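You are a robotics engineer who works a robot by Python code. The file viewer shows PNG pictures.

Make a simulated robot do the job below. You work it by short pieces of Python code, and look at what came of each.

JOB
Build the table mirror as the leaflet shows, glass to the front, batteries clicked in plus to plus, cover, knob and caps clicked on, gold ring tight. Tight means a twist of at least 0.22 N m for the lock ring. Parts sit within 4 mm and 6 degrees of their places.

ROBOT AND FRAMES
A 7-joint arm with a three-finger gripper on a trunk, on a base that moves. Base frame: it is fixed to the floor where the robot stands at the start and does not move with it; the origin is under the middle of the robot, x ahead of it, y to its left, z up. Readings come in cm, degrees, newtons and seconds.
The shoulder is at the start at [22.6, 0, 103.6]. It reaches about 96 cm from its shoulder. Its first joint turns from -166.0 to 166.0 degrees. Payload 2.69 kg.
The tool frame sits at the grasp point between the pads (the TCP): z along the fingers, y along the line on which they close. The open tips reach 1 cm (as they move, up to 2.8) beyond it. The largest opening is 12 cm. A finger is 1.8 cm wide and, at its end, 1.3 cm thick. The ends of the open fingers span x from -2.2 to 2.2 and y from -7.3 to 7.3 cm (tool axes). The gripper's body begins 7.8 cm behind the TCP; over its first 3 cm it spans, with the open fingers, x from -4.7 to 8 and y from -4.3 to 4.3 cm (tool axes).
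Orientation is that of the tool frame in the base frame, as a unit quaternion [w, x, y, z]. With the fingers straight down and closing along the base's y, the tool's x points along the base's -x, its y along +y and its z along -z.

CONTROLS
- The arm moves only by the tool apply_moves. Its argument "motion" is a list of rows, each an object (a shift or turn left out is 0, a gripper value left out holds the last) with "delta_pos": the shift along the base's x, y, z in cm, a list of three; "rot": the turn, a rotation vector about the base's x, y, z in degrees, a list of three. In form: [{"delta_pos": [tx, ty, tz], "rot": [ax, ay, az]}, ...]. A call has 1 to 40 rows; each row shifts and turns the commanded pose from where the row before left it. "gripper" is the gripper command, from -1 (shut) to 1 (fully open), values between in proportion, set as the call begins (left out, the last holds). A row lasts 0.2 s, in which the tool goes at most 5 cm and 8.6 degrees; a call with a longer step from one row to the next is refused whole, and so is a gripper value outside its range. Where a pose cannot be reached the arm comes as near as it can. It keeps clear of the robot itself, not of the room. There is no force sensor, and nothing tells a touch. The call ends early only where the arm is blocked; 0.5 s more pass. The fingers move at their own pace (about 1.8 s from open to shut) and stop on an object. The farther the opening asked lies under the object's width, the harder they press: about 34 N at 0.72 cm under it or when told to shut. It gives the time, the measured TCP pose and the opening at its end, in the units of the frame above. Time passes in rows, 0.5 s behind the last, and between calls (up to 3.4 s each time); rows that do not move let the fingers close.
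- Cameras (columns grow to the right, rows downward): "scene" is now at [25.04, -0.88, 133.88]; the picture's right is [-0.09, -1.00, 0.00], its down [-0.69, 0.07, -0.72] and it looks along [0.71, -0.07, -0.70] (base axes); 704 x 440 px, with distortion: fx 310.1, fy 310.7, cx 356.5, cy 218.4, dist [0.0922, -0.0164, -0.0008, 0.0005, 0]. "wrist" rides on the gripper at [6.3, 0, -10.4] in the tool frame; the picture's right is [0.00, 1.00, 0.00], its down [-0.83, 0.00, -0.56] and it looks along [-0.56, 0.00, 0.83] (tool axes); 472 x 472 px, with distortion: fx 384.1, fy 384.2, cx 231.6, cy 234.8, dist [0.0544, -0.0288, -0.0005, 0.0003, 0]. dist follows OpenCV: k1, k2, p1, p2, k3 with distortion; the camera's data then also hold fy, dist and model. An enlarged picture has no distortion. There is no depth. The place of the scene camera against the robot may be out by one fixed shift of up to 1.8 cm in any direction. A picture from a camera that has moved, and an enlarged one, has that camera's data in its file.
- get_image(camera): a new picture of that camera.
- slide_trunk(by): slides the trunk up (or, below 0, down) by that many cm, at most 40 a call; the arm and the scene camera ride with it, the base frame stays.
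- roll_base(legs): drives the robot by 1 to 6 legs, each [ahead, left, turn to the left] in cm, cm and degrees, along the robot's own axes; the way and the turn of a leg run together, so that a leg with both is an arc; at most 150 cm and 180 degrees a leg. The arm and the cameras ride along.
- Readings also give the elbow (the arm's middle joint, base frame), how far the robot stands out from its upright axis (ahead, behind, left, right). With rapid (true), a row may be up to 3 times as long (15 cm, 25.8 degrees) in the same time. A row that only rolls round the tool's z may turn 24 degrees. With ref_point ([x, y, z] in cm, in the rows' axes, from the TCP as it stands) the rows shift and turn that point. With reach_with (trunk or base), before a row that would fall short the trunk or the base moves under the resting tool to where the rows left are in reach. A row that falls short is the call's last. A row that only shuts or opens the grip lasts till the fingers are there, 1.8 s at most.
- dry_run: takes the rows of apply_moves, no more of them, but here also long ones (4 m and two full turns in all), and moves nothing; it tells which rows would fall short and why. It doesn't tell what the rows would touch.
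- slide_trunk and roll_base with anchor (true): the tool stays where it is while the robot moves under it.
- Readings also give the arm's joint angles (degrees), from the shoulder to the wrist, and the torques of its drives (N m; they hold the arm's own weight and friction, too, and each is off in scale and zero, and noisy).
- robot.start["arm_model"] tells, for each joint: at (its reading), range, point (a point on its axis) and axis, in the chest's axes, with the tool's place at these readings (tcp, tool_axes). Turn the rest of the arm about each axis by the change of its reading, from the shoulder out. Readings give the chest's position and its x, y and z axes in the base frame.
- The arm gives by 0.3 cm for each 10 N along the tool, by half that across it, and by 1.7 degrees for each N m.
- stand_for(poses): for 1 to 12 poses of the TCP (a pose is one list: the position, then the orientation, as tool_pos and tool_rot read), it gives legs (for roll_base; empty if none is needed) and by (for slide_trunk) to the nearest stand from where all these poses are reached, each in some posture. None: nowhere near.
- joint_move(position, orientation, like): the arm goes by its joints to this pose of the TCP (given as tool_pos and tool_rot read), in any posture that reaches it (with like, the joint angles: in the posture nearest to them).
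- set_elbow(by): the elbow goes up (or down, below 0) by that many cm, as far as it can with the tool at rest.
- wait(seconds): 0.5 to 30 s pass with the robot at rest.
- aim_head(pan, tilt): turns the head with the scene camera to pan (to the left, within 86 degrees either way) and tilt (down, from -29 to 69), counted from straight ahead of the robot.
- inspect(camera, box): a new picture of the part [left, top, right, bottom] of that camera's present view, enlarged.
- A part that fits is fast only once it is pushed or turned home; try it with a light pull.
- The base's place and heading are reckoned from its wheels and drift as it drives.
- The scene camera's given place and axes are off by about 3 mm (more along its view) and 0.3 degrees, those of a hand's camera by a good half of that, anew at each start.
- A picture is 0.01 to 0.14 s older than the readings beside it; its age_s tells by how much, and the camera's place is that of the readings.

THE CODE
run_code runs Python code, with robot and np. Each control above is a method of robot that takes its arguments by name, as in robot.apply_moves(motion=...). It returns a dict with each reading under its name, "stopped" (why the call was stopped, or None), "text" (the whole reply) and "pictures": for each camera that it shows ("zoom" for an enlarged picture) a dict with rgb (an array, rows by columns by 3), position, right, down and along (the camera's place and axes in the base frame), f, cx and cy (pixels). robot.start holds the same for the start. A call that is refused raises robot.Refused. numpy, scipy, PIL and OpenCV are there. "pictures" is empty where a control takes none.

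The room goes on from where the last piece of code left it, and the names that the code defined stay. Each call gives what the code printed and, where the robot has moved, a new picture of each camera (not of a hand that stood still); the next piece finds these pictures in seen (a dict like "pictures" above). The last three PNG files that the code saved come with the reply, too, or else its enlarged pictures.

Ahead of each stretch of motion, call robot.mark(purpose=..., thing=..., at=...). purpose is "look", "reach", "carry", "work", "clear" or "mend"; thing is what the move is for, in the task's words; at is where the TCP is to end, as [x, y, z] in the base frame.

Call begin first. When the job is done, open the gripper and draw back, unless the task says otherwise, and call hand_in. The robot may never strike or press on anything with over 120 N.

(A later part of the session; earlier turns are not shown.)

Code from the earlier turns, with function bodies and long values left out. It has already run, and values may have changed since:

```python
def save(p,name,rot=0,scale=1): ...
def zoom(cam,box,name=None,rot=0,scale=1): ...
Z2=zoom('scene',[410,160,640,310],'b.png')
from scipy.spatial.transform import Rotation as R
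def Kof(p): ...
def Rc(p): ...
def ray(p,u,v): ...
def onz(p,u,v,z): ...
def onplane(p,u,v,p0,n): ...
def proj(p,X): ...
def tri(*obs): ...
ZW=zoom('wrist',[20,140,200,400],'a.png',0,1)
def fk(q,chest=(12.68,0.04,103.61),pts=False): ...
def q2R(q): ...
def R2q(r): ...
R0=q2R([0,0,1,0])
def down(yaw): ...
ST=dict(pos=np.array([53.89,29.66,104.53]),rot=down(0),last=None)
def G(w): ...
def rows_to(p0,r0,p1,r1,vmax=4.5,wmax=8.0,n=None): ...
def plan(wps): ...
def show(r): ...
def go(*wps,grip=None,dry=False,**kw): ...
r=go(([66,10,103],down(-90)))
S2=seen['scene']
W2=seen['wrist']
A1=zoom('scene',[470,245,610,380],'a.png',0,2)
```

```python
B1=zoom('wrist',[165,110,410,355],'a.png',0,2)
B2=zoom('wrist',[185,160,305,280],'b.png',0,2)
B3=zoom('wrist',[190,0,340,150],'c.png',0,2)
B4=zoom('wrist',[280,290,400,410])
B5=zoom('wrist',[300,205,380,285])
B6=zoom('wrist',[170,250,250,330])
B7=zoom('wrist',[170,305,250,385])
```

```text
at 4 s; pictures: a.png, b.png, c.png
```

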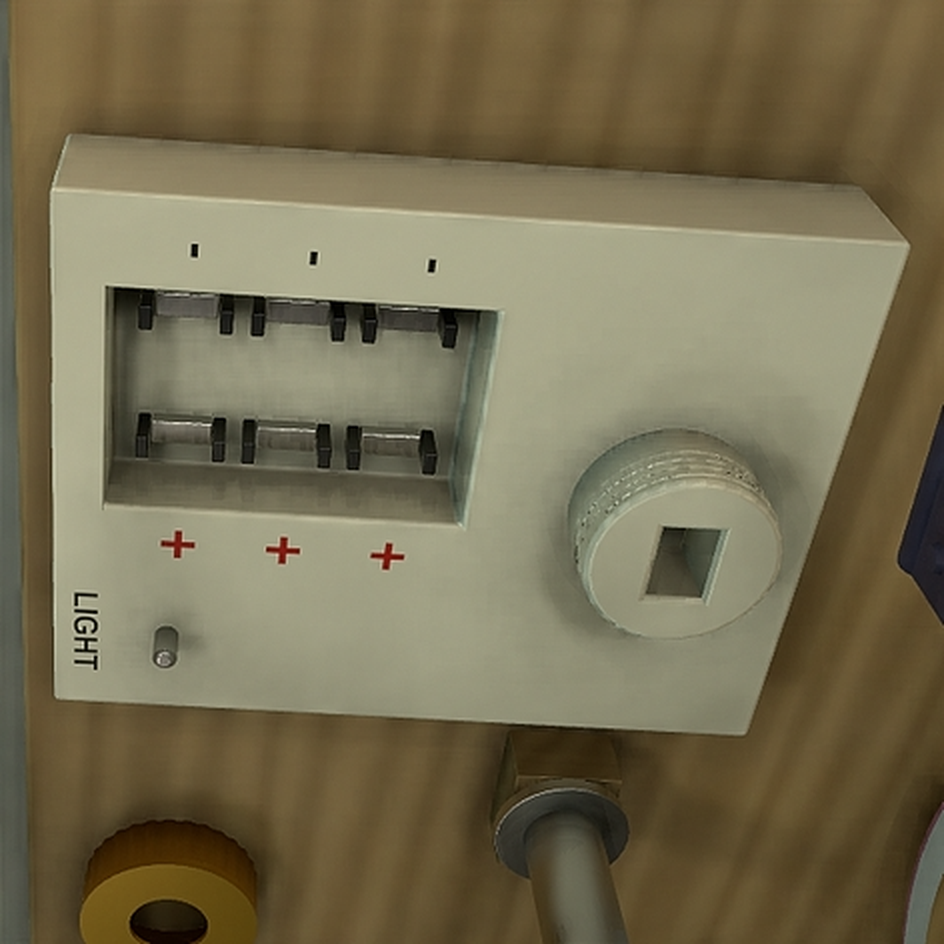

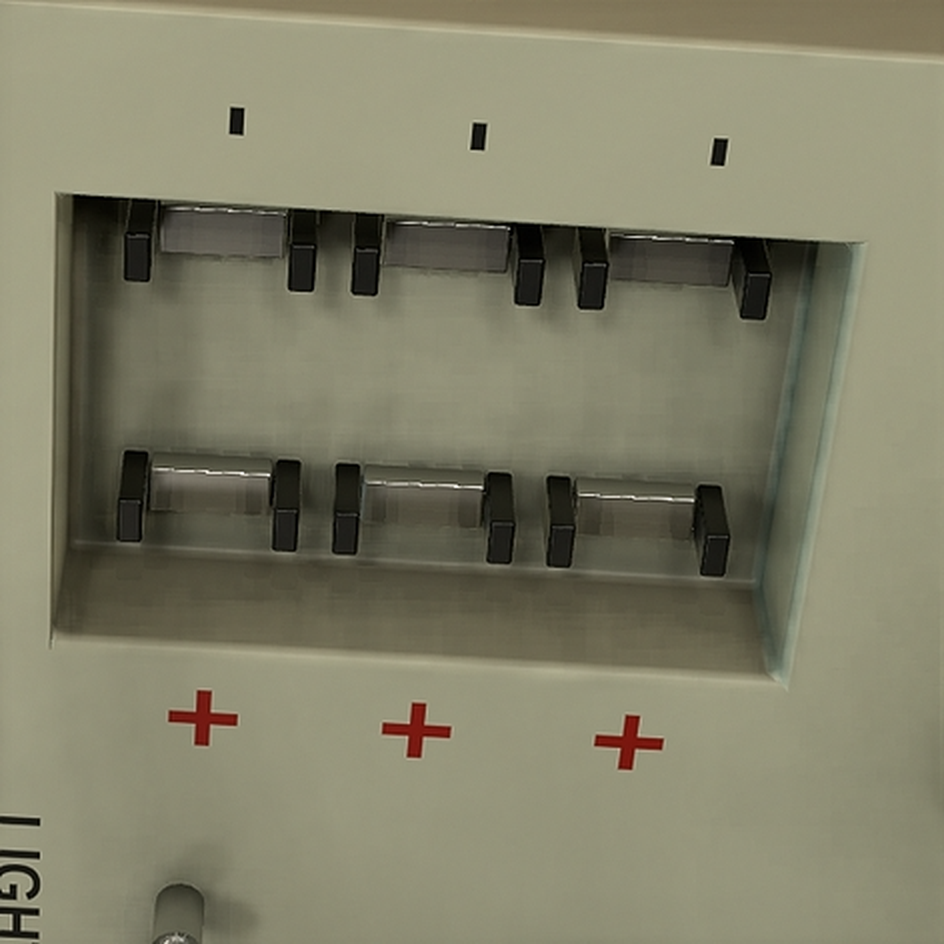

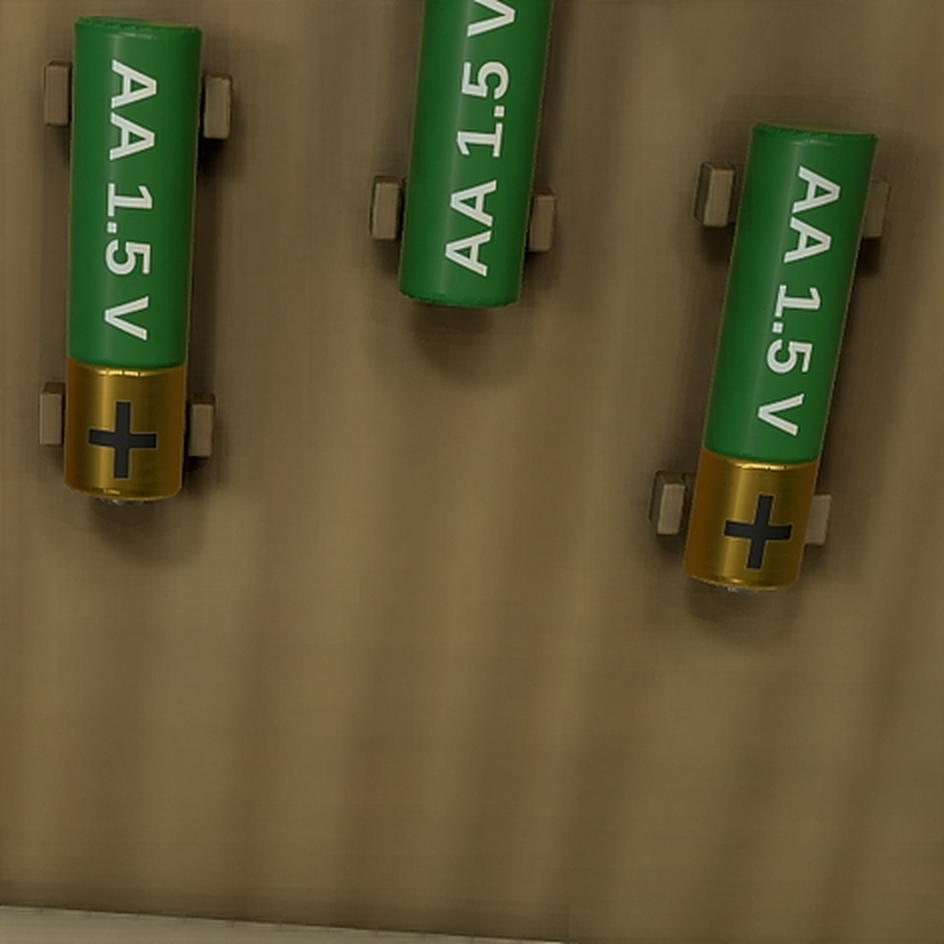

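```python
robot.mark(purpose='look',thing='parts on the board',at=[65.81,9.92,103.01])
r=robot.aim_head(pan=-5,tilt=50)
S3=robot.get_image(camera='scene')['pictures']['scene']
print({k:v for k,v in S3.items() if k!='rgb'})
C0=zoom('scene',[200,100,480,290],'a.png',0,2)
```

```text
{'position': array([ 24.41,  -0.76, 133.  ]), 'right': array([-0.09, -1.  ,  0.  ]), 'down': array([-0.76,  0.07, -0.64]), 'along': array([ 0.64, -0.06, -0.77]), 'f': 310.1, 'cx': 356.5, 'cy': 218.4, 'fy': 310.7, 'dist': array([ 0.09, -0.02, -0.  ,  0.  ,  0.  ]), 'model': 'radial', 'age_s': 0.099}
at 6 s; pictures: scene, wrist, a.png
```

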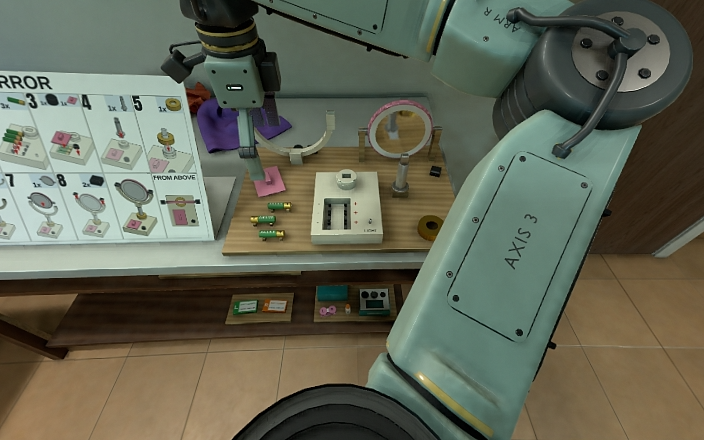

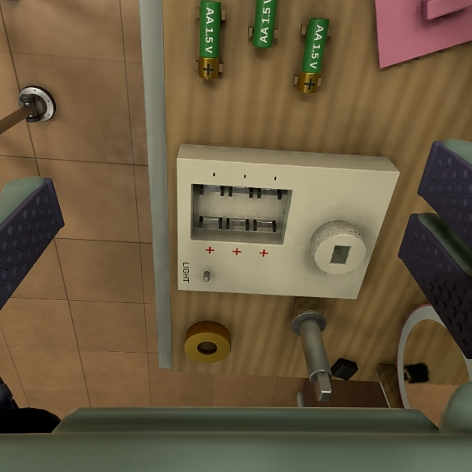

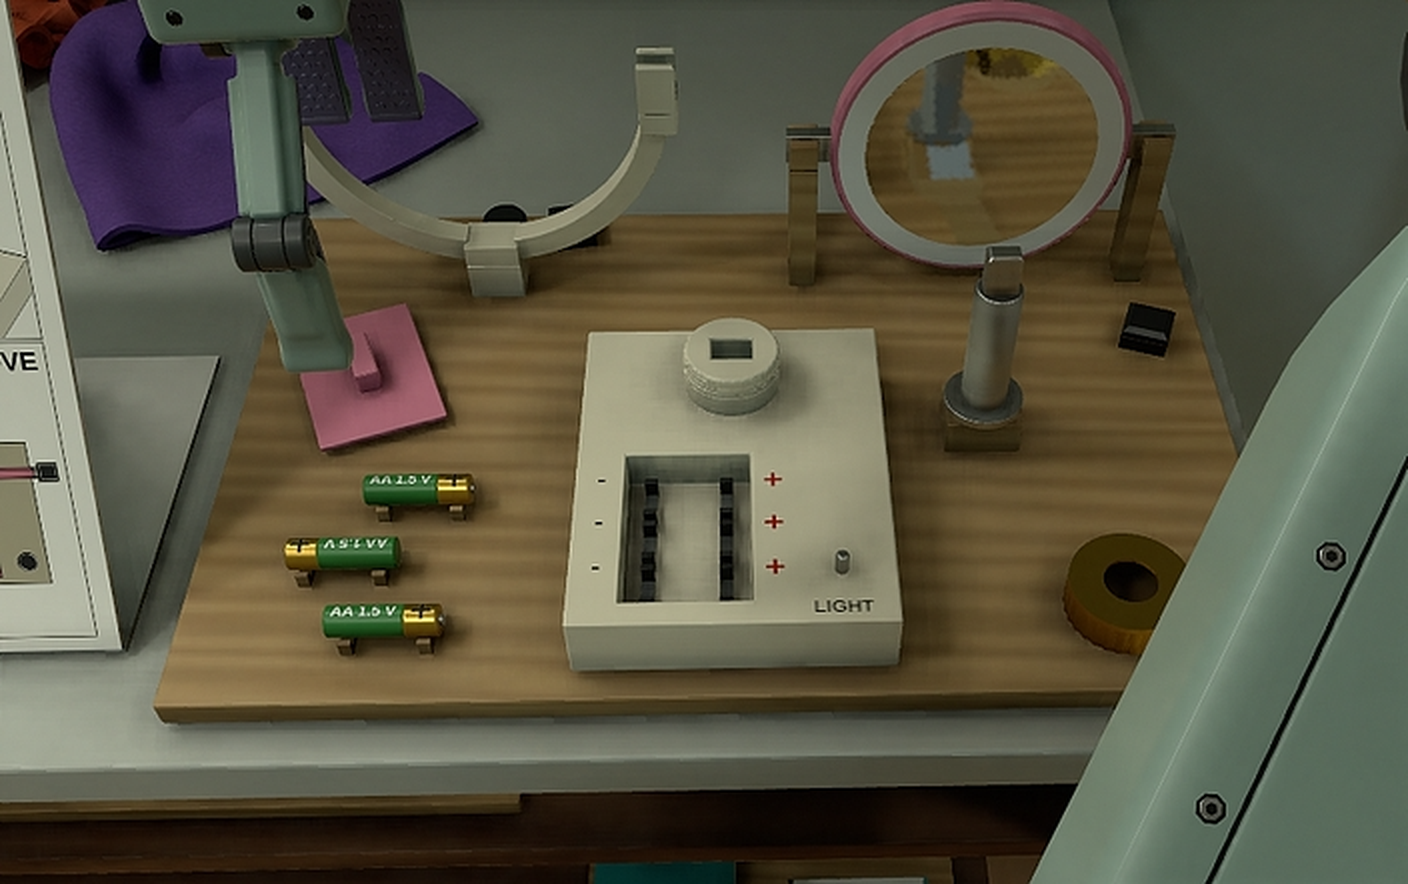

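```python
print(r['tool_pos'],r['tool_rot'])
for P in (W2,B1,B7,seen['wrist']): print(P['position'],P['along']*100,P['right']*100)
C1=zoom('scene',[290,165,407,248],'a.png',0,2)
C2=zoom('scene',[240,100,357,180],'b.png',0,2)
C3=zoom('scene',[345,95,462,205],'c.png',0,2)
C4=zoom('scene',[220,175,337,250])
C5=zoom('scene',[370,160,487,250])
```

```text
[65.91, 9.93, 103.03] [0.001, 0.706, 0.708, 0.0]
[ 65.82  16.15 113.42] [  0.04 -55.23 -83.37] [100.     0.45  -0.24]
[ 65.82  16.15 113.42] [  0.04 -55.23 -83.37] [100.     0.45  -0.24]
[ 65.82  16.15 113.42] [  0.04 -55.23 -83.37] [100.     0.45  -0.24]
[ 65.73  16.24 113.35] [  0.61 -55.77 -83.  ] [100.     0.84   0.17]
at 6 s; pictures: a.png, b.png, c.png
```

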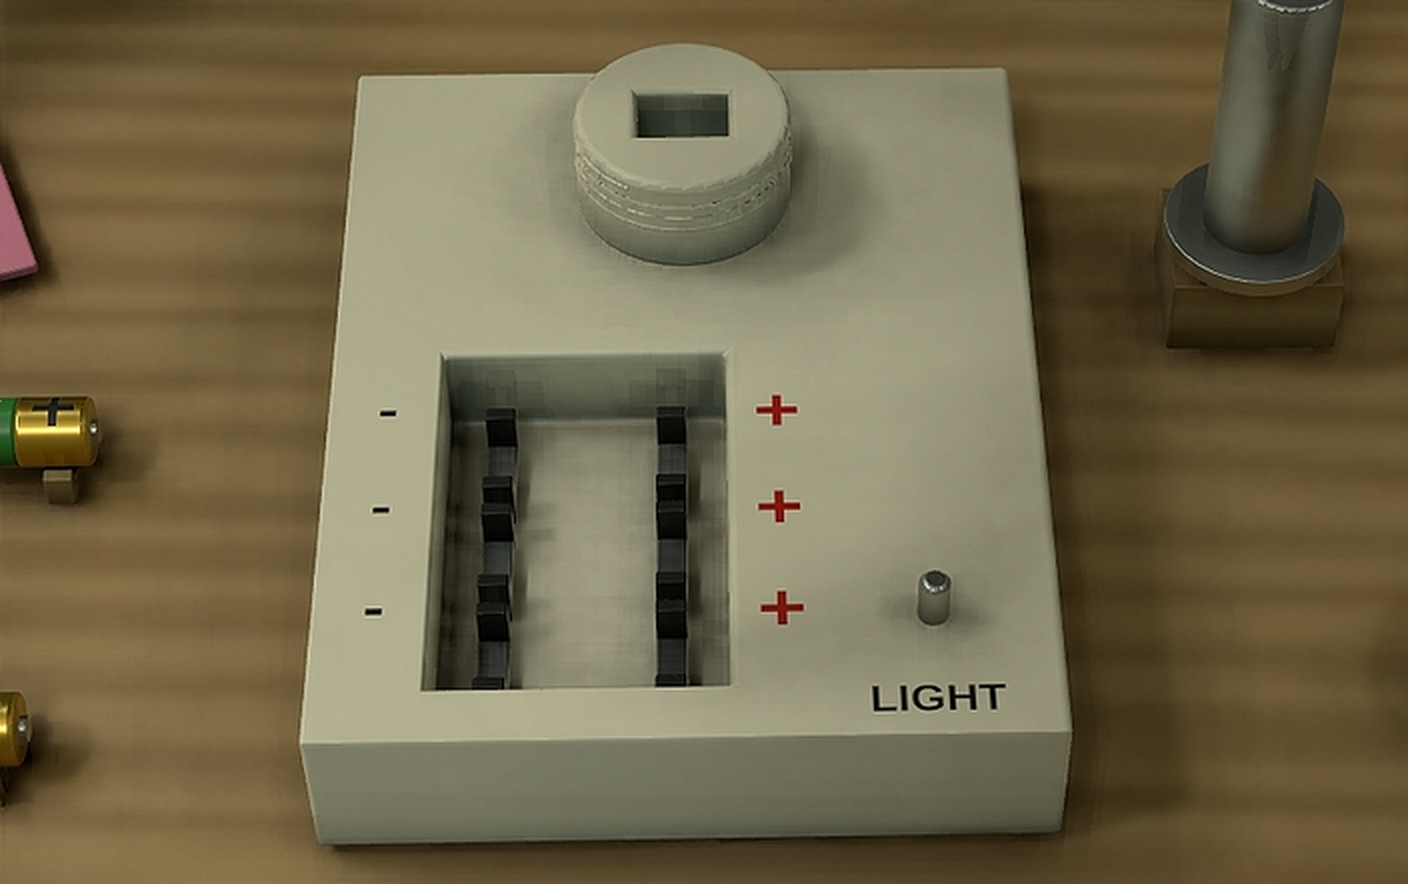

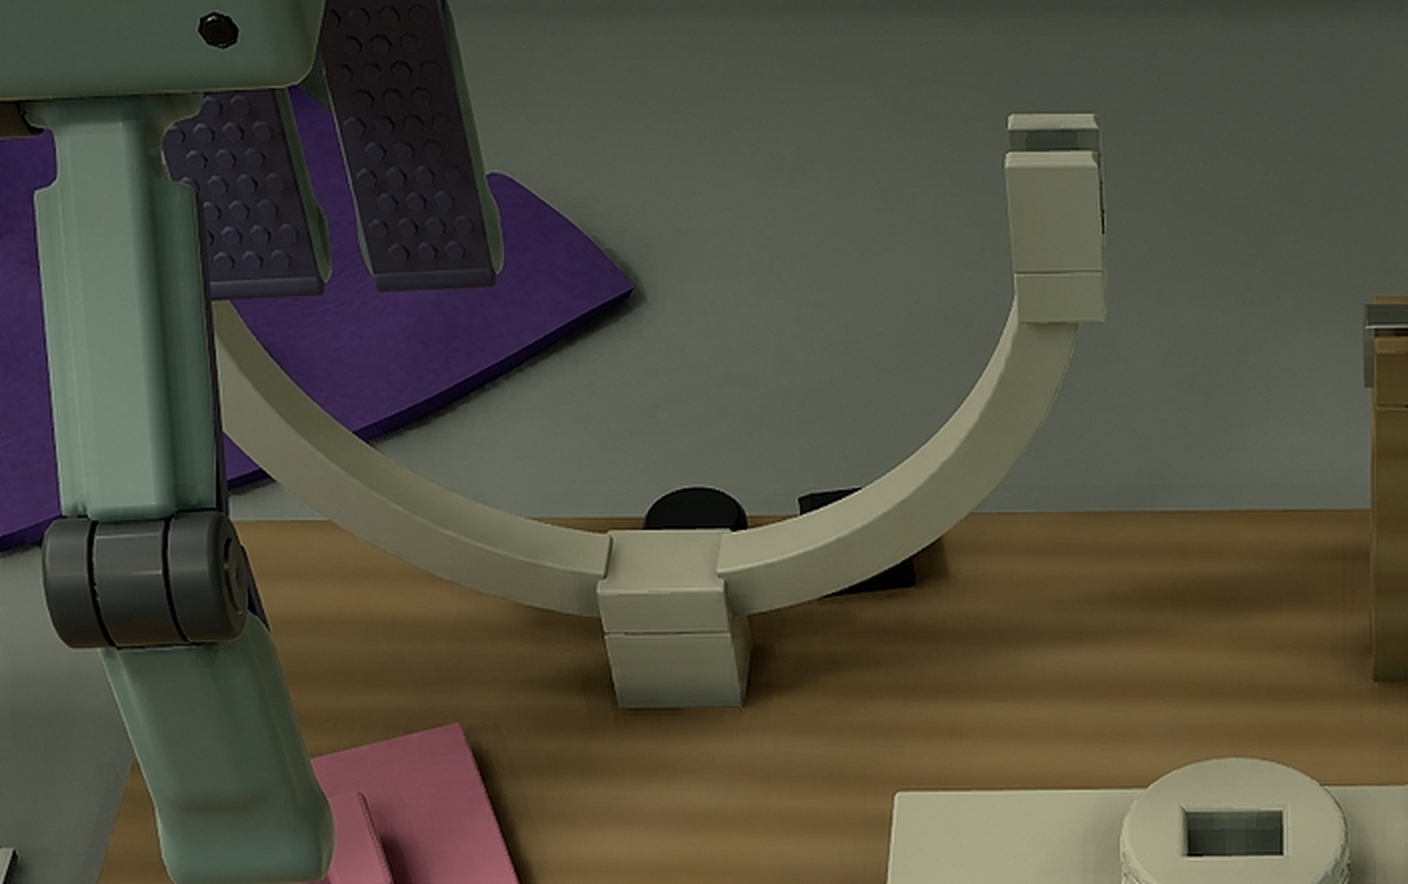

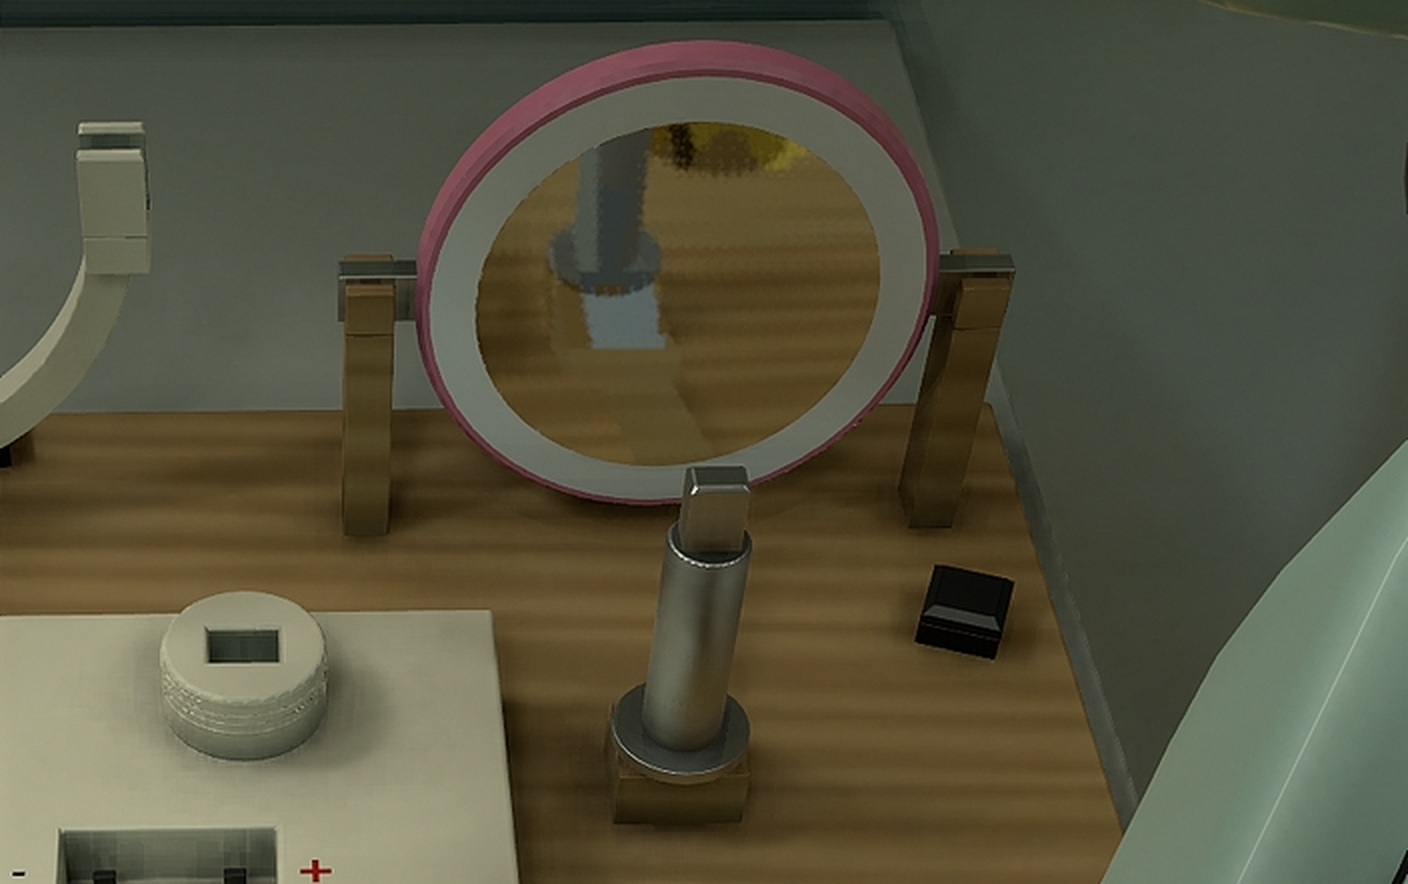

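```python
from scipy.optimize import least_squares
OBS=[]   # (name, picture, cam, u, v, sigma_px)
def add(p,cam,scale,d,sig=1.0):
    for n,(U,V) in d.items(): OBS.append((n,p,cam,(U+.5)/scale-.5,(V+.5)/scale-.5,sig))
def vkey(p): return tuple(np.round(np.r_[p['position'],p['along']],4))
CAL=dict(w=np.zeros(6),s=np.zeros(9),v={})
def corr(p,cam,cal=None,useview=True):
    cal=cal or CAL
    Rm=Rc(p);U,_,Vt=np.linalg.svd(Rm);Rm=U@Vt;o=np.array(p['position'],float)
    c=cal['w'] if cam=='w' else cal['s']
    o=o+Rm@c[:3]+(c[6:9] if cam=='s' else 0);Rm=Rm@R.from_rotvec(c[3:6],degrees=True).as_matrix()
    v=cal['v'].get(vkey(p)) if useview else None
    if v is not None:
        o=o+v[:3];Rm=R.from_rotvec(v[3:],degrees=True).as_matrix()@Rm
    q=dict(p);q['position']=o;q['right'],q['down'],q['along']=Rm.T;return q
PT={}
def ba(verbose=True,sv=(0.06,0.15),extra=None):
    names=sorted({o[0] for o in OBS}); names=[n for n in names if len({vkey(o[1]) for o in OBS if o[0]==n})>1]
    obs=[o for o in OBS if o[0] in names]; keys=sorted({vkey(o[1]) for o in obs})
    X0=np.array([tri(*[(corr(o[1],o[2]),o[3],o[4]) for o in obs if o[0]==n])[0] for n in names])
    nk=len(keys);idx={n:i for i,n in enumerate(names)}
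    pics={}
    for o in obs: pics.setdefault(id(o[1]),[o[1],o[2],[]])[2].append(o)
    def unpack(x):
        return dict(w=x[:6],s=x[6:15],v={k:x[15+6*i:21+6*i] for i,k in enumerate(keys)}),x[15+6*nk:].reshape(-1,3)
    def f(x,rep=False):
        cal,X=unpack(x);res=[x[:3]/.17,x[3:6]/.17,x[6:9]/[.3,.3,.4],x[9:12]/.3,x[12:15]/1.0]
        for k in keys: res.append(cal['v'][k]/np.repeat(sv,3))
        for p,cam,os in pics.values():
            e=proj(corr(p,cam,cal),X[[idx[o[0]] for o in os]])-np.array([[o[3],o[4]] for o in os])
            if rep:
                for o,ee in zip(os,e):
                    if np.linalg.norm(ee)>2*o[5]: print('  outlier',o[0],cam,ee)
            res.append((e/np.array([[o[5]] for o in os])).ravel())
        if extra: res.append(extra(cal,{n:X[idx[n]] for n in names}))
        return np.concatenate(res)
    x0=np.r_[CAL['w'],CAL['s'],np.concatenate([CAL['v'].get(k,np.zeros(6)) for k in keys]),X0.ravel()]
    s=least_squares(f,x0,loss='soft_l1',f_scale=2.0);cal,X=unpack(s.x);CAL.update(cal);f(s.x,True)
    for n in names: PT[n]=X[idx[n]]
    print('cost',s.cost,'w',CAL['w'],'s',CAL['s'])
    if verbose:
        for k in keys: print(np.array(k[:3]),CAL['v'][k])
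        for n in names: print(n,PT[n])
add(A1,'s',2,dict(P3=(782,422),P2=(755,488),P1=(728,557),M3=(499,272),M2=(467,331),M1=(433,393),BL=(573,52),BR=(1068,283),FL=(350,449),FR=(921,777),FLb=(319,509),FRb=(864,833),pin=(860,610),
   bayBL=(552,256),bayBR=(763,361),bayFL=(444,462),bayFR=(668,589),skBL=(775,159),skBR=(853,196),skFL=(763,190),skFR=(838,225),b3plus=(282,152),b1plus=(153,303),b2plus=(35,124)))
add(C1,'s',2,dict(P3=(776,410),P2=(779,506),P1=(782,607),M3=(388,413),M2=(381,510),M1=(373,611),BL=(359,76),BR=(1005,68),FL=(301,743),FR=(1071,731),FLb=(320,844),FRb=(1061,831),pin=(935,579),
   bayBL=(441,352),bayBR=(731,350),bayFL=(420,692),bayFR=(733,688),skBL=(631,90),skBR=(733,89),skFL=(632,140),skFR=(733,138),jp6=(671,412),jp5=(671,480),jp4=(671,506),jp3=(672,578),jp2=(672,605),jp1=(672,681),jm6=(501,414),jm5=(498,482),jm4=(497,508),jm3=(494,580),jm2=(493,608),jm1=(488,683),b3plus=(54,408)))
add(B1,'w',2,dict(BL=(909,244),BR=(747,735),FL=(52,189),FR=(55,698),FLb=(69,134),pin=(164,660),skBL=(729,528),skBR=(710,605),skFL=(660,525),skFR=(640,601)))
add(B2,'w',2,dict(P3=(628,742),P2=(416,730),P1=(203,718),M3=(719,152),M2=(478,136),M1=(237,121),bayBL=(867,241),bayBR=(788,689),bayFL=(54,191),bayFR=(50,648),
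   jp1=(129,521),jp2=(285,531),jp3=(345,534),jp4=(500,543),jp5=(560,547),jp6=(715,556),jm1=(138,257),jm2=(302,268),jm3=(366,272),jm4=(529,282),jm5=(593,286),jm6=(756,296)))
add(B3,'w',2,dict(b3plus=(758,532),b1plus=(122,440)))
add(Z2,'s',1,dict(cvFR=(220,273),cvFL=(137,255),cvBL=(148,180),cvBR=(225,195)))
add(ZW,'w',1,dict(cvFR=(131,268),cvFL=(219,249),cvBL=(279,347),cvBR=(198,365),b2plus=(190,161)))
add(C0,'s',2,dict(cvFR=(446,415),cvFL=(321,448),cvBR=(406,303)))
add(W2,'w',1,dict(cvFR=(381,68)),0.7)
ba()
```

```text
cost 14.60789527505058 w [-0.04 -0.03 -0.02  0.05 -0.04  0.  ] s [ 0.03 -0.04  0.07  0.08  0.08 -0.1  -0.16 -0.63 -0.03]
[ 23.54   5.56 134.23] [ 0.    0.    0.01  0.05 -0.07 -0.02]
[ 23.54   5.56 134.3 ] [-0.01 -0.    0.02 -0.02 -0.01  0.01]
[ 24.41  -0.76 133.  ] [ 0.   -0.   -0.02 -0.01  0.06  0.  ]
[ 47.51  29.6  114.96] [ 0.   -0.   -0.   -0.04  0.04  0.02]
[ 65.82  16.15 113.42] [-0.    0.01  0.    0.   -0.02 -0.04]
BL [79.44  3.1  84.49]
BR [ 78.65 -10.97  84.37]
FL [61.45  4.2  84.33]
FLb [61.46  4.21 81.15]
FR [60.53 -9.85 84.35]
FRb [60.77 -9.95 80.87]
M1 [64.39  2.87 84.44]
M2 [66.91  2.71 84.45]
M3 [69.43  2.56 84.48]
P1 [63.84 -4.82 84.44]
P2 [66.35 -4.97 84.45]
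P3 [68.87 -5.13 84.46]
b1plus [64.05 10.5  82.76]
b2plus [68.2  16.22 82.88]
b3plus [71.67  9.49 82.83]
bayBL [71.09  1.47 84.37]
bayBR [70.71 -4.37 84.4 ]
bayFL [62.44  2.02 84.37]
bayFR [62.07 -3.8  84.42]
cvBL [83.76 18.99 81.91]
cvBR [85.82 13.07 81.72]
cvFL [75.26 16.33 81.77]
cvFR [77.08 10.45 81.64]
jm1 [63.22  0.8  83.52]
jm2 [65.03  0.67 83.51]
jm3 [65.74  0.62 83.51]
jm4 [67.55  0.52 83.54]
jm5 [68.26  0.47 83.52]
jm6 [70.08  0.36 83.54]
jp1 [62.98 -2.66 83.5 ]
jp2 [64.81 -2.77 83.53]
jp3 [65.51 -2.82 83.51]
jp4 [67.32 -2.91 83.54]
jp5 [68.03 -2.97 83.54]
jp6 [69.85 -3.08 83.54]
pin [63.48 -7.64 85.39]
skBL [76.13 -2.73 86.62]
skBR [76.06 -4.86 86.58]
skFL [74.6  -2.66 86.65]
skFR [74.44 -4.69 86.71]
at 6 s; pictures: none, as the robot has not moved
```

```python
def cz(p,cam,sc,U,V,z): return onz(corr(p,cam),(U+.5)/sc-.5,(V+.5)/sc-.5,z)
def cpl(p,cam,sc,U,V,p0,n): return onplane(corr(p,cam),(U+.5)/sc-.5,(V+.5)/sc-.5,p0,n)
YAW=-3.6
ex=np.array([np.cos(np.radians(YAW)),np.sin(np.radians(YAW)),0]);ey=np.array([-ex[1],ex[0],0]);ez=np.array([0,0,1.])
print('saddle',[cpl(B2,'w',2,U,V,PT['jp3'],ey) for U,V in((210,492),(423,505),(635,517))])
print('floor',cpl(B2,'w',2,420,563,PT['bayFR']+0.1*ey,ey),cpl(C1,'s',2,590,420,PT['bayBL']-0.1*ex,ex))
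for n,pts in dict(b1=[(74,30),(200,36),(65,482),(181,488)],b3=[(752,130),(876,138),(685,572),(799,580)],b2=[(424,2),(552,2),(399,288),(519,295)]).items():
    X=np.array([cz(B3,'w',2,*p,82.1) for p in pts]);a=(X[0]+X[1])/2;b=(X[2]+X[3])/2
    print(n,X,a,b,'dia',np.linalg.norm(X[0]-X[1]),'yaw',np.degrees(np.arctan2(-(a-b)[0],(a-b)[1])))
for n,pts in dict(b1=[(140,27),(123,490)],b3=[(818,134),(750,580)]).items():
    print(n,[cz(B3,'w',2,*p,82.82) for p in pts])
save(C4,'a.png',0,2)
print(tri((corr(S3,'s'),161,68),(corr(S2,'s'),449,126)))
```

```text
saddle [array([63.89, -2.72, 82.75]), array([66.43, -2.88, 82.76]), array([68.97, -3.04, 82.76])]
floor [66.41 -3.97 82.35] [70.81 -1.43 82.4 ]
b1 [[63.61 14.63 82.1 ]
 [65.01 14.58 82.1 ]
 [63.31  9.89 82.1 ]
 [64.72  9.83 82.1 ]] [64.31 14.61 82.1 ] [64.02  9.86 82.1 ] dia 1.3994612079988475 yaw -3.4953939056954906
b3 [[71.24 13.69 82.1 ]
 [72.66 13.61 82.1 ]
 [70.96  8.86 82.1 ]
 [72.39  8.77 82.1 ]] [71.95 13.65 82.1 ] [71.68  8.82 82.1 ] dia 1.4158288975215227 yaw -3.2498328671464765
b2 [[67.48 14.91 82.1 ]
 [68.89 14.92 82.1 ]
 [67.3  12.05 82.1 ]
 [68.71 11.98 82.1 ]] [68.19 14.92 82.1 ] [68.01 12.01 82.1 ] dia 1.4126488483049067 yaw -3.5623488545352724
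b1 [array([64.37, 14.7 , 82.82]), array([64.05,  9.95, 82.82])]
b3 [array([71.85, 13.71, 82.82]), array([71.64,  8.94, 82.82])]
(array([ 62.28,  17.25, 115.7 ]), array([0.08, 0.08]))
at 6 s; pictures: a.png
```

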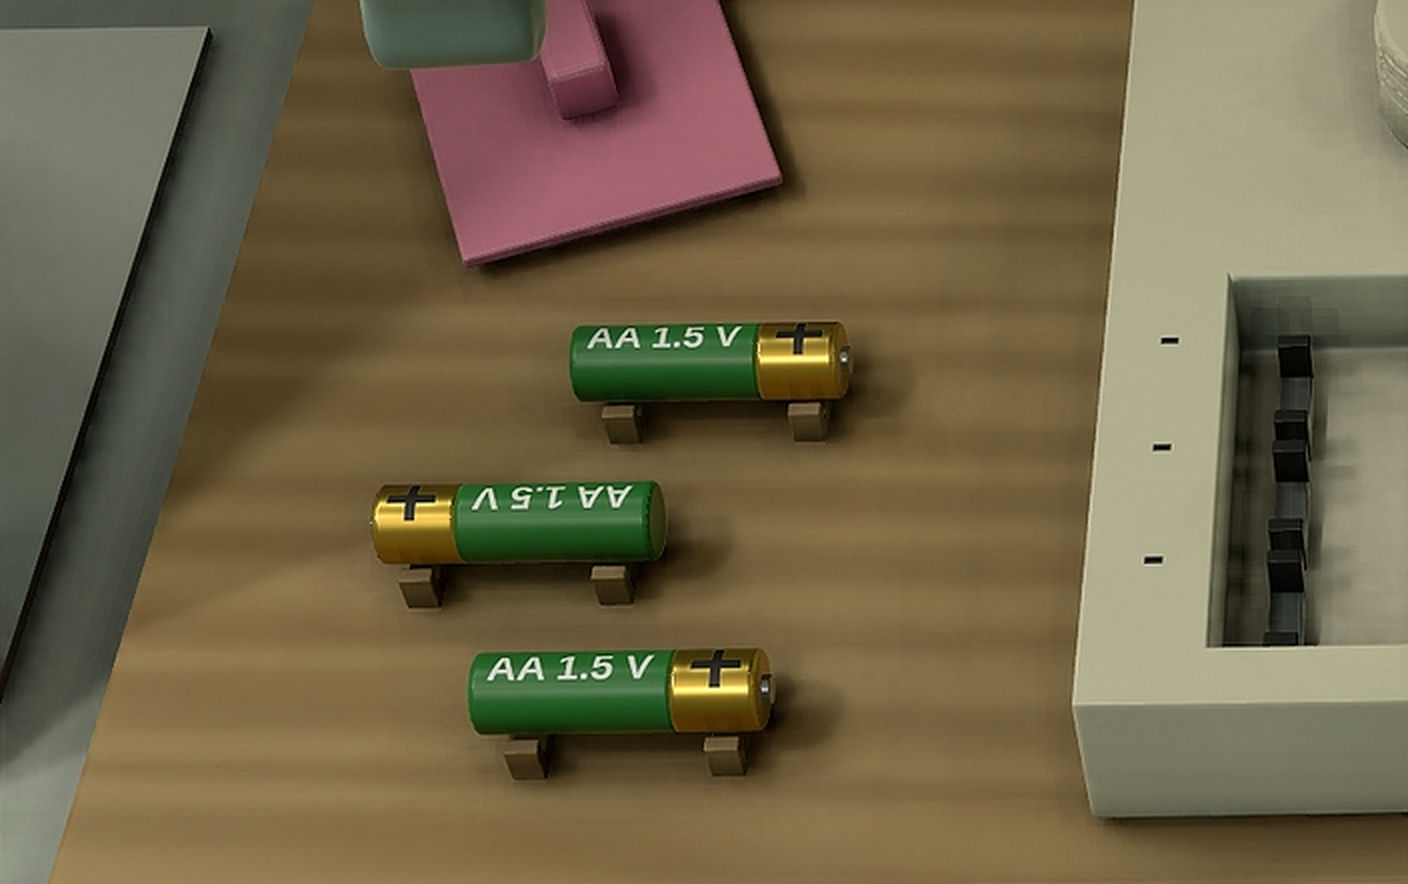

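```python
b3=np.array([71.81,11.2,82.1])
robot.mark(purpose='reach',thing='first battery',at=[71.81,11.2,88.5])
r=go(([71.81,11.2,88.5],down(-90+YAW),dict(n=8)),grip=2.6)
```

```text
t 7.8 pos [71.7, 11.18, 88.52] err [-0.11 -0.02  0.02] roterr [-0.17 -0.16  0.11] grip 2.57 stopped None
  q [38.8, 104.2, -89.3, 101.4, -76.1, 87.9, -24.1] tq [0.08, 15.16, 8.43, -1.32, -0.13, -0.18, 0.07] elbow [51.9, -19.06, 112.43] chest [12.67, 0.02, 103.67]
at 8 s; pictures: scene, wrist
```

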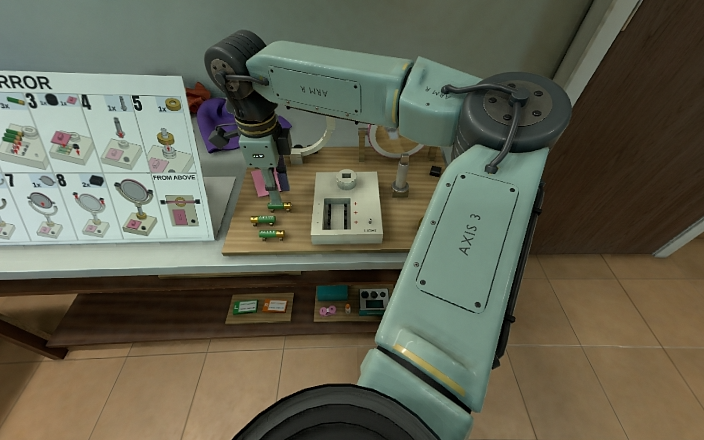

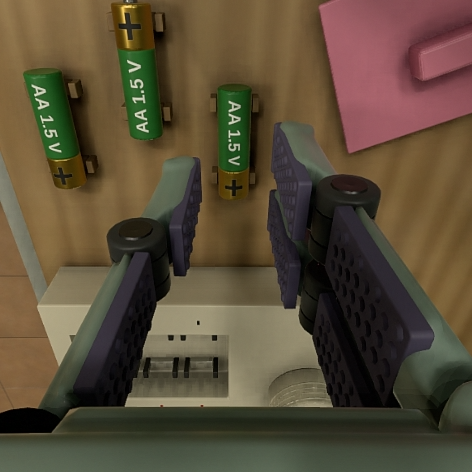

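```python
W3=seen['wrist'];S4=seen['scene'];H3=r
D1=zoom('wrist',[150,70,330,250],'a.png',0,2)
D2=zoom('scene',[230,150,330,230],'b.png',0,2)
D3=zoom('wrist',[120,270,340,410],'c.png',0,2)
D4=zoom('wrist',[0,0,200,200])
D5=zoom('wrist',[300,0,472,172])
```

```text
at 8 s; pictures: a.png, b.png, c.png
```

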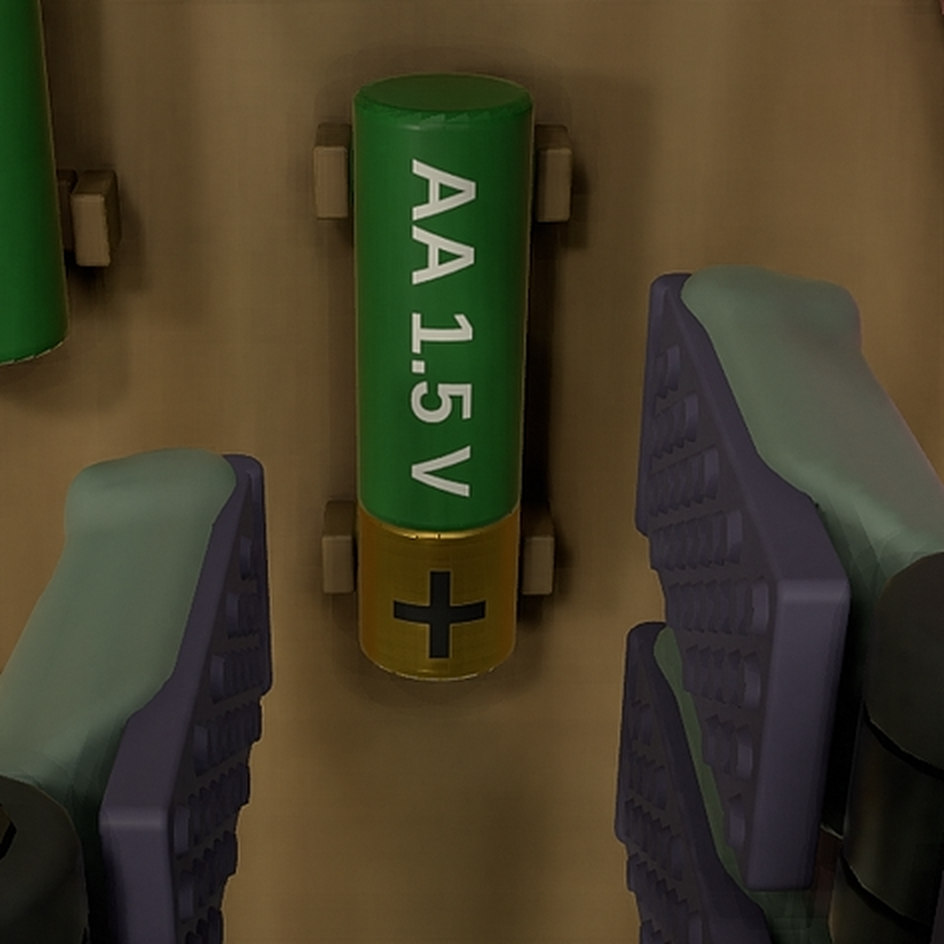

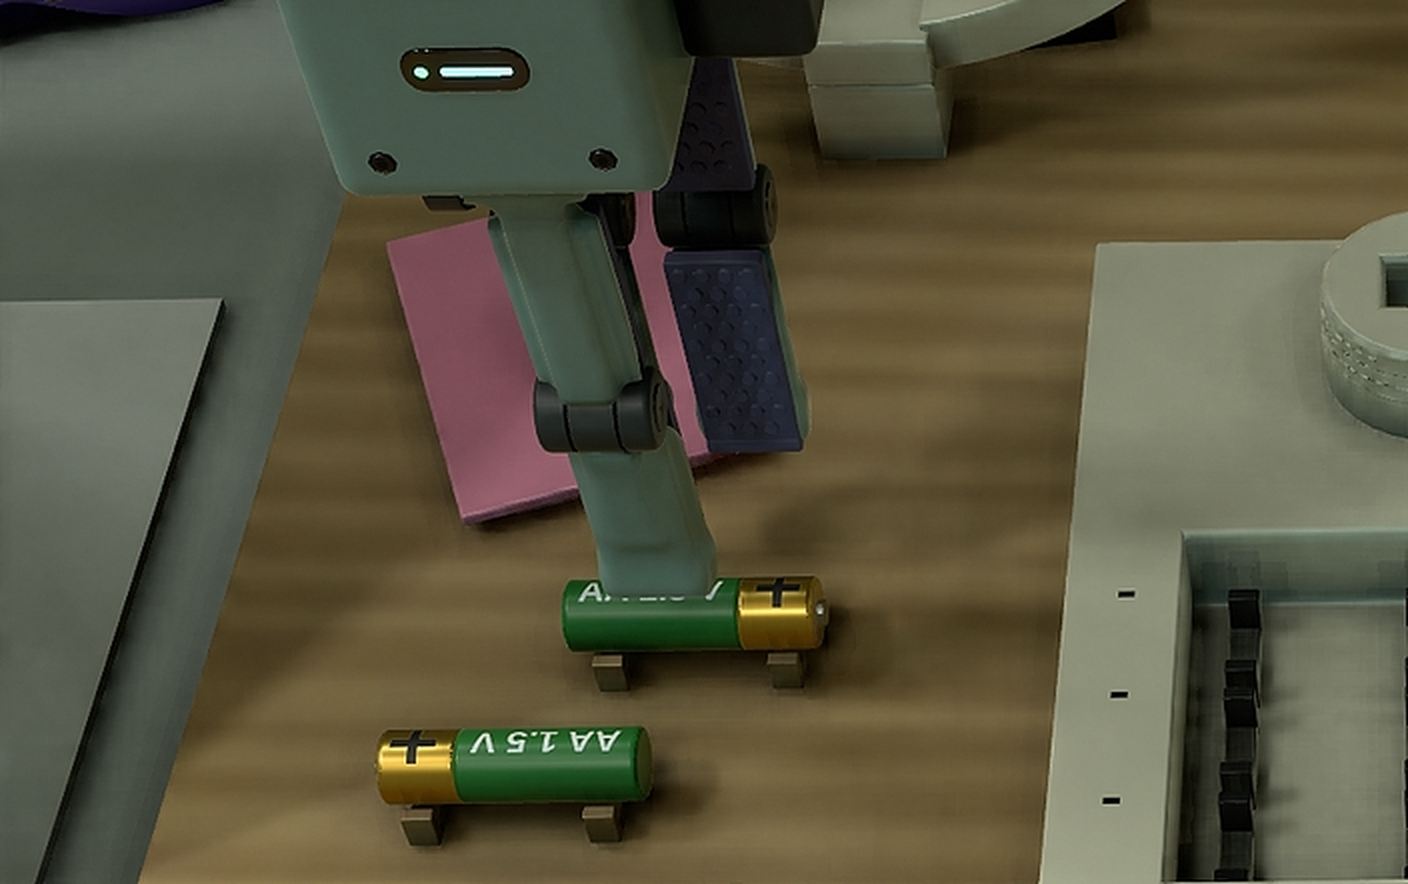

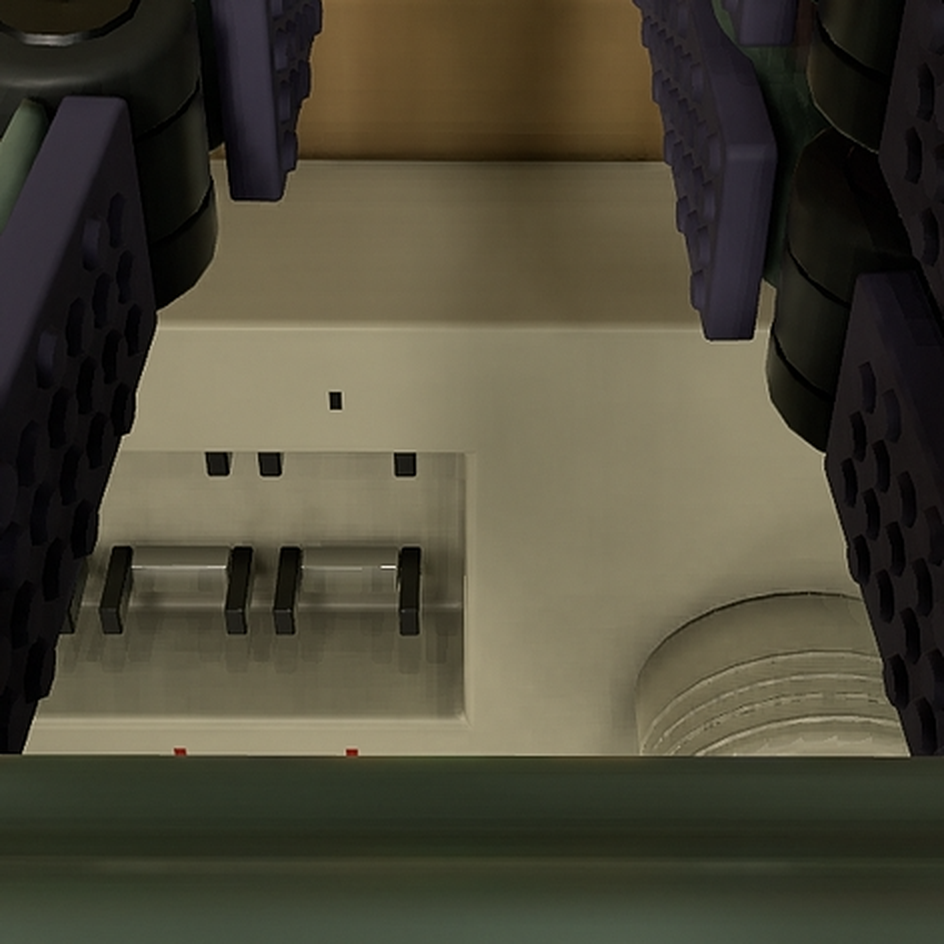

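```python
add(D1,'w',2,dict(b3plus=(439,614)))
add(D3,'w',2,dict(M3=(335,400),bayBL=(473,451),bayBR=(472,724),jp6=(409,620),jp5=(285,620),jp4=(237,620),jp3=(112,620)))
add(D2,'s',2,dict(M3=(1127,594),M2=(1119,695),M1=(1111,801),BL=(1098,243),bayBL=(1182,530),b3plus=(779,590),b2plus=(414,745),cvFL=(464,518),cvBL=(386,243)))
add(W3,'w',1,dict(b1plus=(64.5,177),b2plus=(132.5,27.5),cvFR=(347.5,152.5),cvFL=(318.5,6.5),FL=(39.5,304.5),FLb=(59.5,267)),0.6)
ba(False)
for n in ('b1plus','b2plus','b3plus','M3','P3','jp6','jp3','FL','FLb','cvFR'): print(n,PT[n])
def tool(r): return np.array(r['tool_pos']),q2R(r['tool_rot'])
def totool(r,X):
    t,Q=tool(r); return Q.inv().apply(np.array(X)-t)
def tpl(p,cam,sc,U,V,r,axis,val):
    t,Q=tool(r);n=Q.as_matrix()[:,axis]
    o,d=ray(corr(p,cam,useview=False),(U+.5)/sc-.5,(V+.5)/sc-.5)
    return totool(r,o+d*np.dot(t+n*val-o,n)/np.dot(d,n))
print('cam in tool',totool(H3,D1['position']),tool(H3)[1].inv().apply(D1['along']))
for n,uv,x in (('s near',(263,460),.9),('s far',(271,688),-.9),('A near',(651,280),2.2),('A far',(637,528),.4),('B near',(626,627),-.4),('B far',(616,835),-2.2)):
    print(n,tpl(D1,'w',2,*uv,H3,0,x),tpl(D1,'w',2,*uv,H3,2,2.7))
print('outer',tpl(D1,'w',2,68,485,H3,2,2.7),tpl(D1,'w',2,856,300,H3,2,2.7))
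print('scene B tip',tpl(D2,'s',2,708,450,H3,1,1.285),tpl(D2,'s',2,802,450,H3,1,1.285),'top',tpl(D2,'s',2,666,262,H3,1,1.285))
print('scene s tip',tpl(D2,'s',2,606,597,H3,1,-2.5),tpl(D2,'s',2,712,597,H3,1,-2.5))
for uv in ((355,98),(533,98),(360,650),(516,650)): print(tpl(D1,'w',2,*uv,H3,2,6.42))
```

```text
outlier b3plus s [-2.01 -0.41]
cost 23.22151667125085 w [-0.12 -0.   -0.01  0.06 -0.08  0.01] s [ 0.02 -0.02  0.08  0.06  0.08 -0.17  0.21 -0.55 -0.27]
b1plus [63.97 10.47 83.08]
b2plus [68.19 16.14 83.01]
b3plus [71.52  9.51 83.11]
M3 [69.28  2.63 84.8 ]
P3 [68.73 -4.97 84.79]
jp6 [69.7  -2.95 83.86]
jp3 [65.4  -2.69 83.85]
FL [61.4   4.25 84.63]
FLb [61.33  4.27 81.61]
cvFR [76.88 10.43 81.94]
cam in tool [  6.32  -0.07 -10.52] [-0.56  0.    0.83]
s near [ 0.9  -1.32  2.58] [ 0.85 -1.33  2.7 ]
s far [-0.9  -1.34  2.61] [-0.95 -1.34  2.7 ]
A near [2.2  1.26 2.47] [2.13 1.28 2.7 ]
A far [0.4  1.29 2.6 ] [0.35 1.3  2.7 ]
B near [-0.4   1.26  2.65] [-0.43  1.27  2.7 ]
B far [-2.2   1.29  2.64] [-2.24  1.3   2.7 ]
outer [ 0.66 -2.7   2.7 ] [2.   2.65 2.7 ]
scene B tip [-0.57  1.28  2.88] [-2.36  1.28  2.92] top [-0.7   1.28 -1.93]
scene s tip [ 0.82 -2.5   2.89] [-1.12 -2.5   2.94]
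[ 2.41 -0.79  6.42]
[2.42 0.65 6.42]
[-2.58 -0.82  6.42]
[-2.57  0.65  6.42]
at 8 s; pictures: none, as the robot has not moved
```

```python
add(D1,'w',2,dict(tBn3=(625,624),tBf3=(615,838)),1.5)
add(D2,'s',2,dict(tBn3=(707,451),tBf3=(803,451)),1.0)
TOOLPTS=[('tBn3',H3,(-0.4,1.285,2.7)),('tBf3',H3,(-2.2,1.285,2.7))]
def extra(cal,P):
    res=[]
    for n,h,x in TOOLPTS: res.append((totool(h,P[n])-x)/np.array([.08,.08,.15]))
    # flat base top
    zs=np.array([P[n][2] for n in('P1','P2','P3','M1','M2','M3')]);res.append((zs-zs.mean())/0.01)
    zs=np.array([P[n][2] for n in('b1plus','b2plus','b3plus')]);res.append((zs-zs.mean())/0.02)
    return np.concatenate(res)
ba(True,extra=extra)
d=lambda a,b: np.linalg.norm(PT[a]-PT[b])
print(d('FL','BL'),d('FL','FR'),d('M1','M3'),d('P1','P3'),d('FL','FLb'))
print(totool(H3,PT['tBn3']),totool(H3,PT['tBf3']),totool(H3,PT['b3plus']))
```

```text
outlier b3plus s [-2.06 -0.2 ]
cost 26.82652531563937 w [-0.12  0.03 -0.15  0.06 -0.04 -0.05] s [ 0.03 -0.03  0.08  0.02  0.04 -0.15  0.37 -0.46 -0.16]
[ 23.54   5.56 134.23] [ 0.    0.    0.01  0.05 -0.07 -0.02]
[ 23.54   5.56 134.3 ] [-0.   -0.01  0.01 -0.04 -0.01  0.  ]
[ 24.41  -0.76 133.  ] [ 0.01 -0.01 -0.01  0.02  0.03  0.02]
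[ 24.41  -0.76 133.  ] [-0.    0.01 -0.01 -0.01  0.03  0.02]
[ 47.51  29.6  114.96] [ 0.03 -0.    0.   -0.04 -0.02  0.06]
[ 65.82  16.15 113.42] [ 0.   -0.    0.01  0.    0.01 -0.01]
[71.99 17.52 99.02] [-0.01  0.04  0.    0.06 -0.01 -0.04]
BL [79.18  3.29 84.99]
BR [ 78.41 -10.58  84.88]
FL [61.43  4.36 84.83]
FLb [61.36  4.38 81.82]
FR [60.53 -9.5  84.89]
FRb [60.74 -9.59 81.48]
M1 [64.31  3.06 84.98]
M2 [66.8   2.9  84.98]
M3 [69.29  2.74 84.98]
P1 [63.78 -4.52 84.98]
P2 [66.26 -4.68 84.98]
P3 [68.75 -4.83 84.98]
b1plus [63.98 10.56 83.28]
b2plus [68.19 16.21 83.27]
b3plus [71.52  9.61 83.29]
bayBL [70.92  1.69 84.93]
bayBR [70.56 -4.08 84.91]
bayFL [62.39  2.21 84.9 ]
bayFR [62.03 -3.52 84.95]
cvBL [83.59 19.   82.26]
cvBR [85.53 13.16 82.19]
cvFL [75.08 16.39 82.22]
cvFR [76.85 10.55 82.16]
jm1 [63.16  1.01 84.05]
jm2 [64.95  0.88 84.05]
jm3 [65.65  0.84 84.05]
jm4 [67.44  0.74 84.07]
jm5 [68.14  0.69 84.06]
jm6 [69.93  0.58 84.06]
jp1 [62.93 -2.4  84.04]
jp2 [64.73 -2.51 84.07]
jp3 [65.42 -2.56 84.05]
jp4 [67.23 -2.66 84.06]
jp5 [67.92 -2.71 84.06]
jp6 [69.72 -2.81 84.06]
pin [63.43 -7.31 85.91]
skBL [75.91 -2.45 87.1 ]
skBR [75.84 -4.55 87.06]
skFL [74.41 -2.39 87.13]
skFR [74.24 -4.39 87.19]
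tBf3 [72.85  8.84 85.78]
tBn3 [72.95 10.7  85.77]
17.785396818598493 13.88617117298343 4.991267345216821 4.980805836600521 3.0099459926639622
[-0.4   1.26  2.75] [-2.26  1.28  2.75] [-1.57 -0.1   5.23]
at 8 s; pictures: none, as the robot has not moved
```

```python
robot.mark(purpose='reach',thing='first battery',at=[71.73,11.25,84.85])
r=go(([71.73,11.25,84.85],None,dict(n=4)),grip=2.2)
H4=r
E1=zoom('wrist',[140,90,330,280],'a.png',0,2)
E2=zoom('scene',[245,170,325,235],'b.png',0,2)
E3=zoom('wrist',[0,0,236,236])
E4=zoom('wrist',[120,270,340,410])
```

```text
t 9.0 pos [71.56, 11.17, 84.95] err [-0.17 -0.08  0.1 ] roterr [-0.17 -0.16  0.11] grip 2.21 stopped None
  q [38.7, 101.6, -92.5, 102.6, -79.4, 85.1, -23.3] tq [0.05, 15.52, 8.26, -1.31, -0.11, -0.2, 0.07] elbow [52.3, -19.31, 110.7] chest [12.67, 0.02, 103.67]
at 9 s; pictures: scene, wrist, a.png, b.png
```

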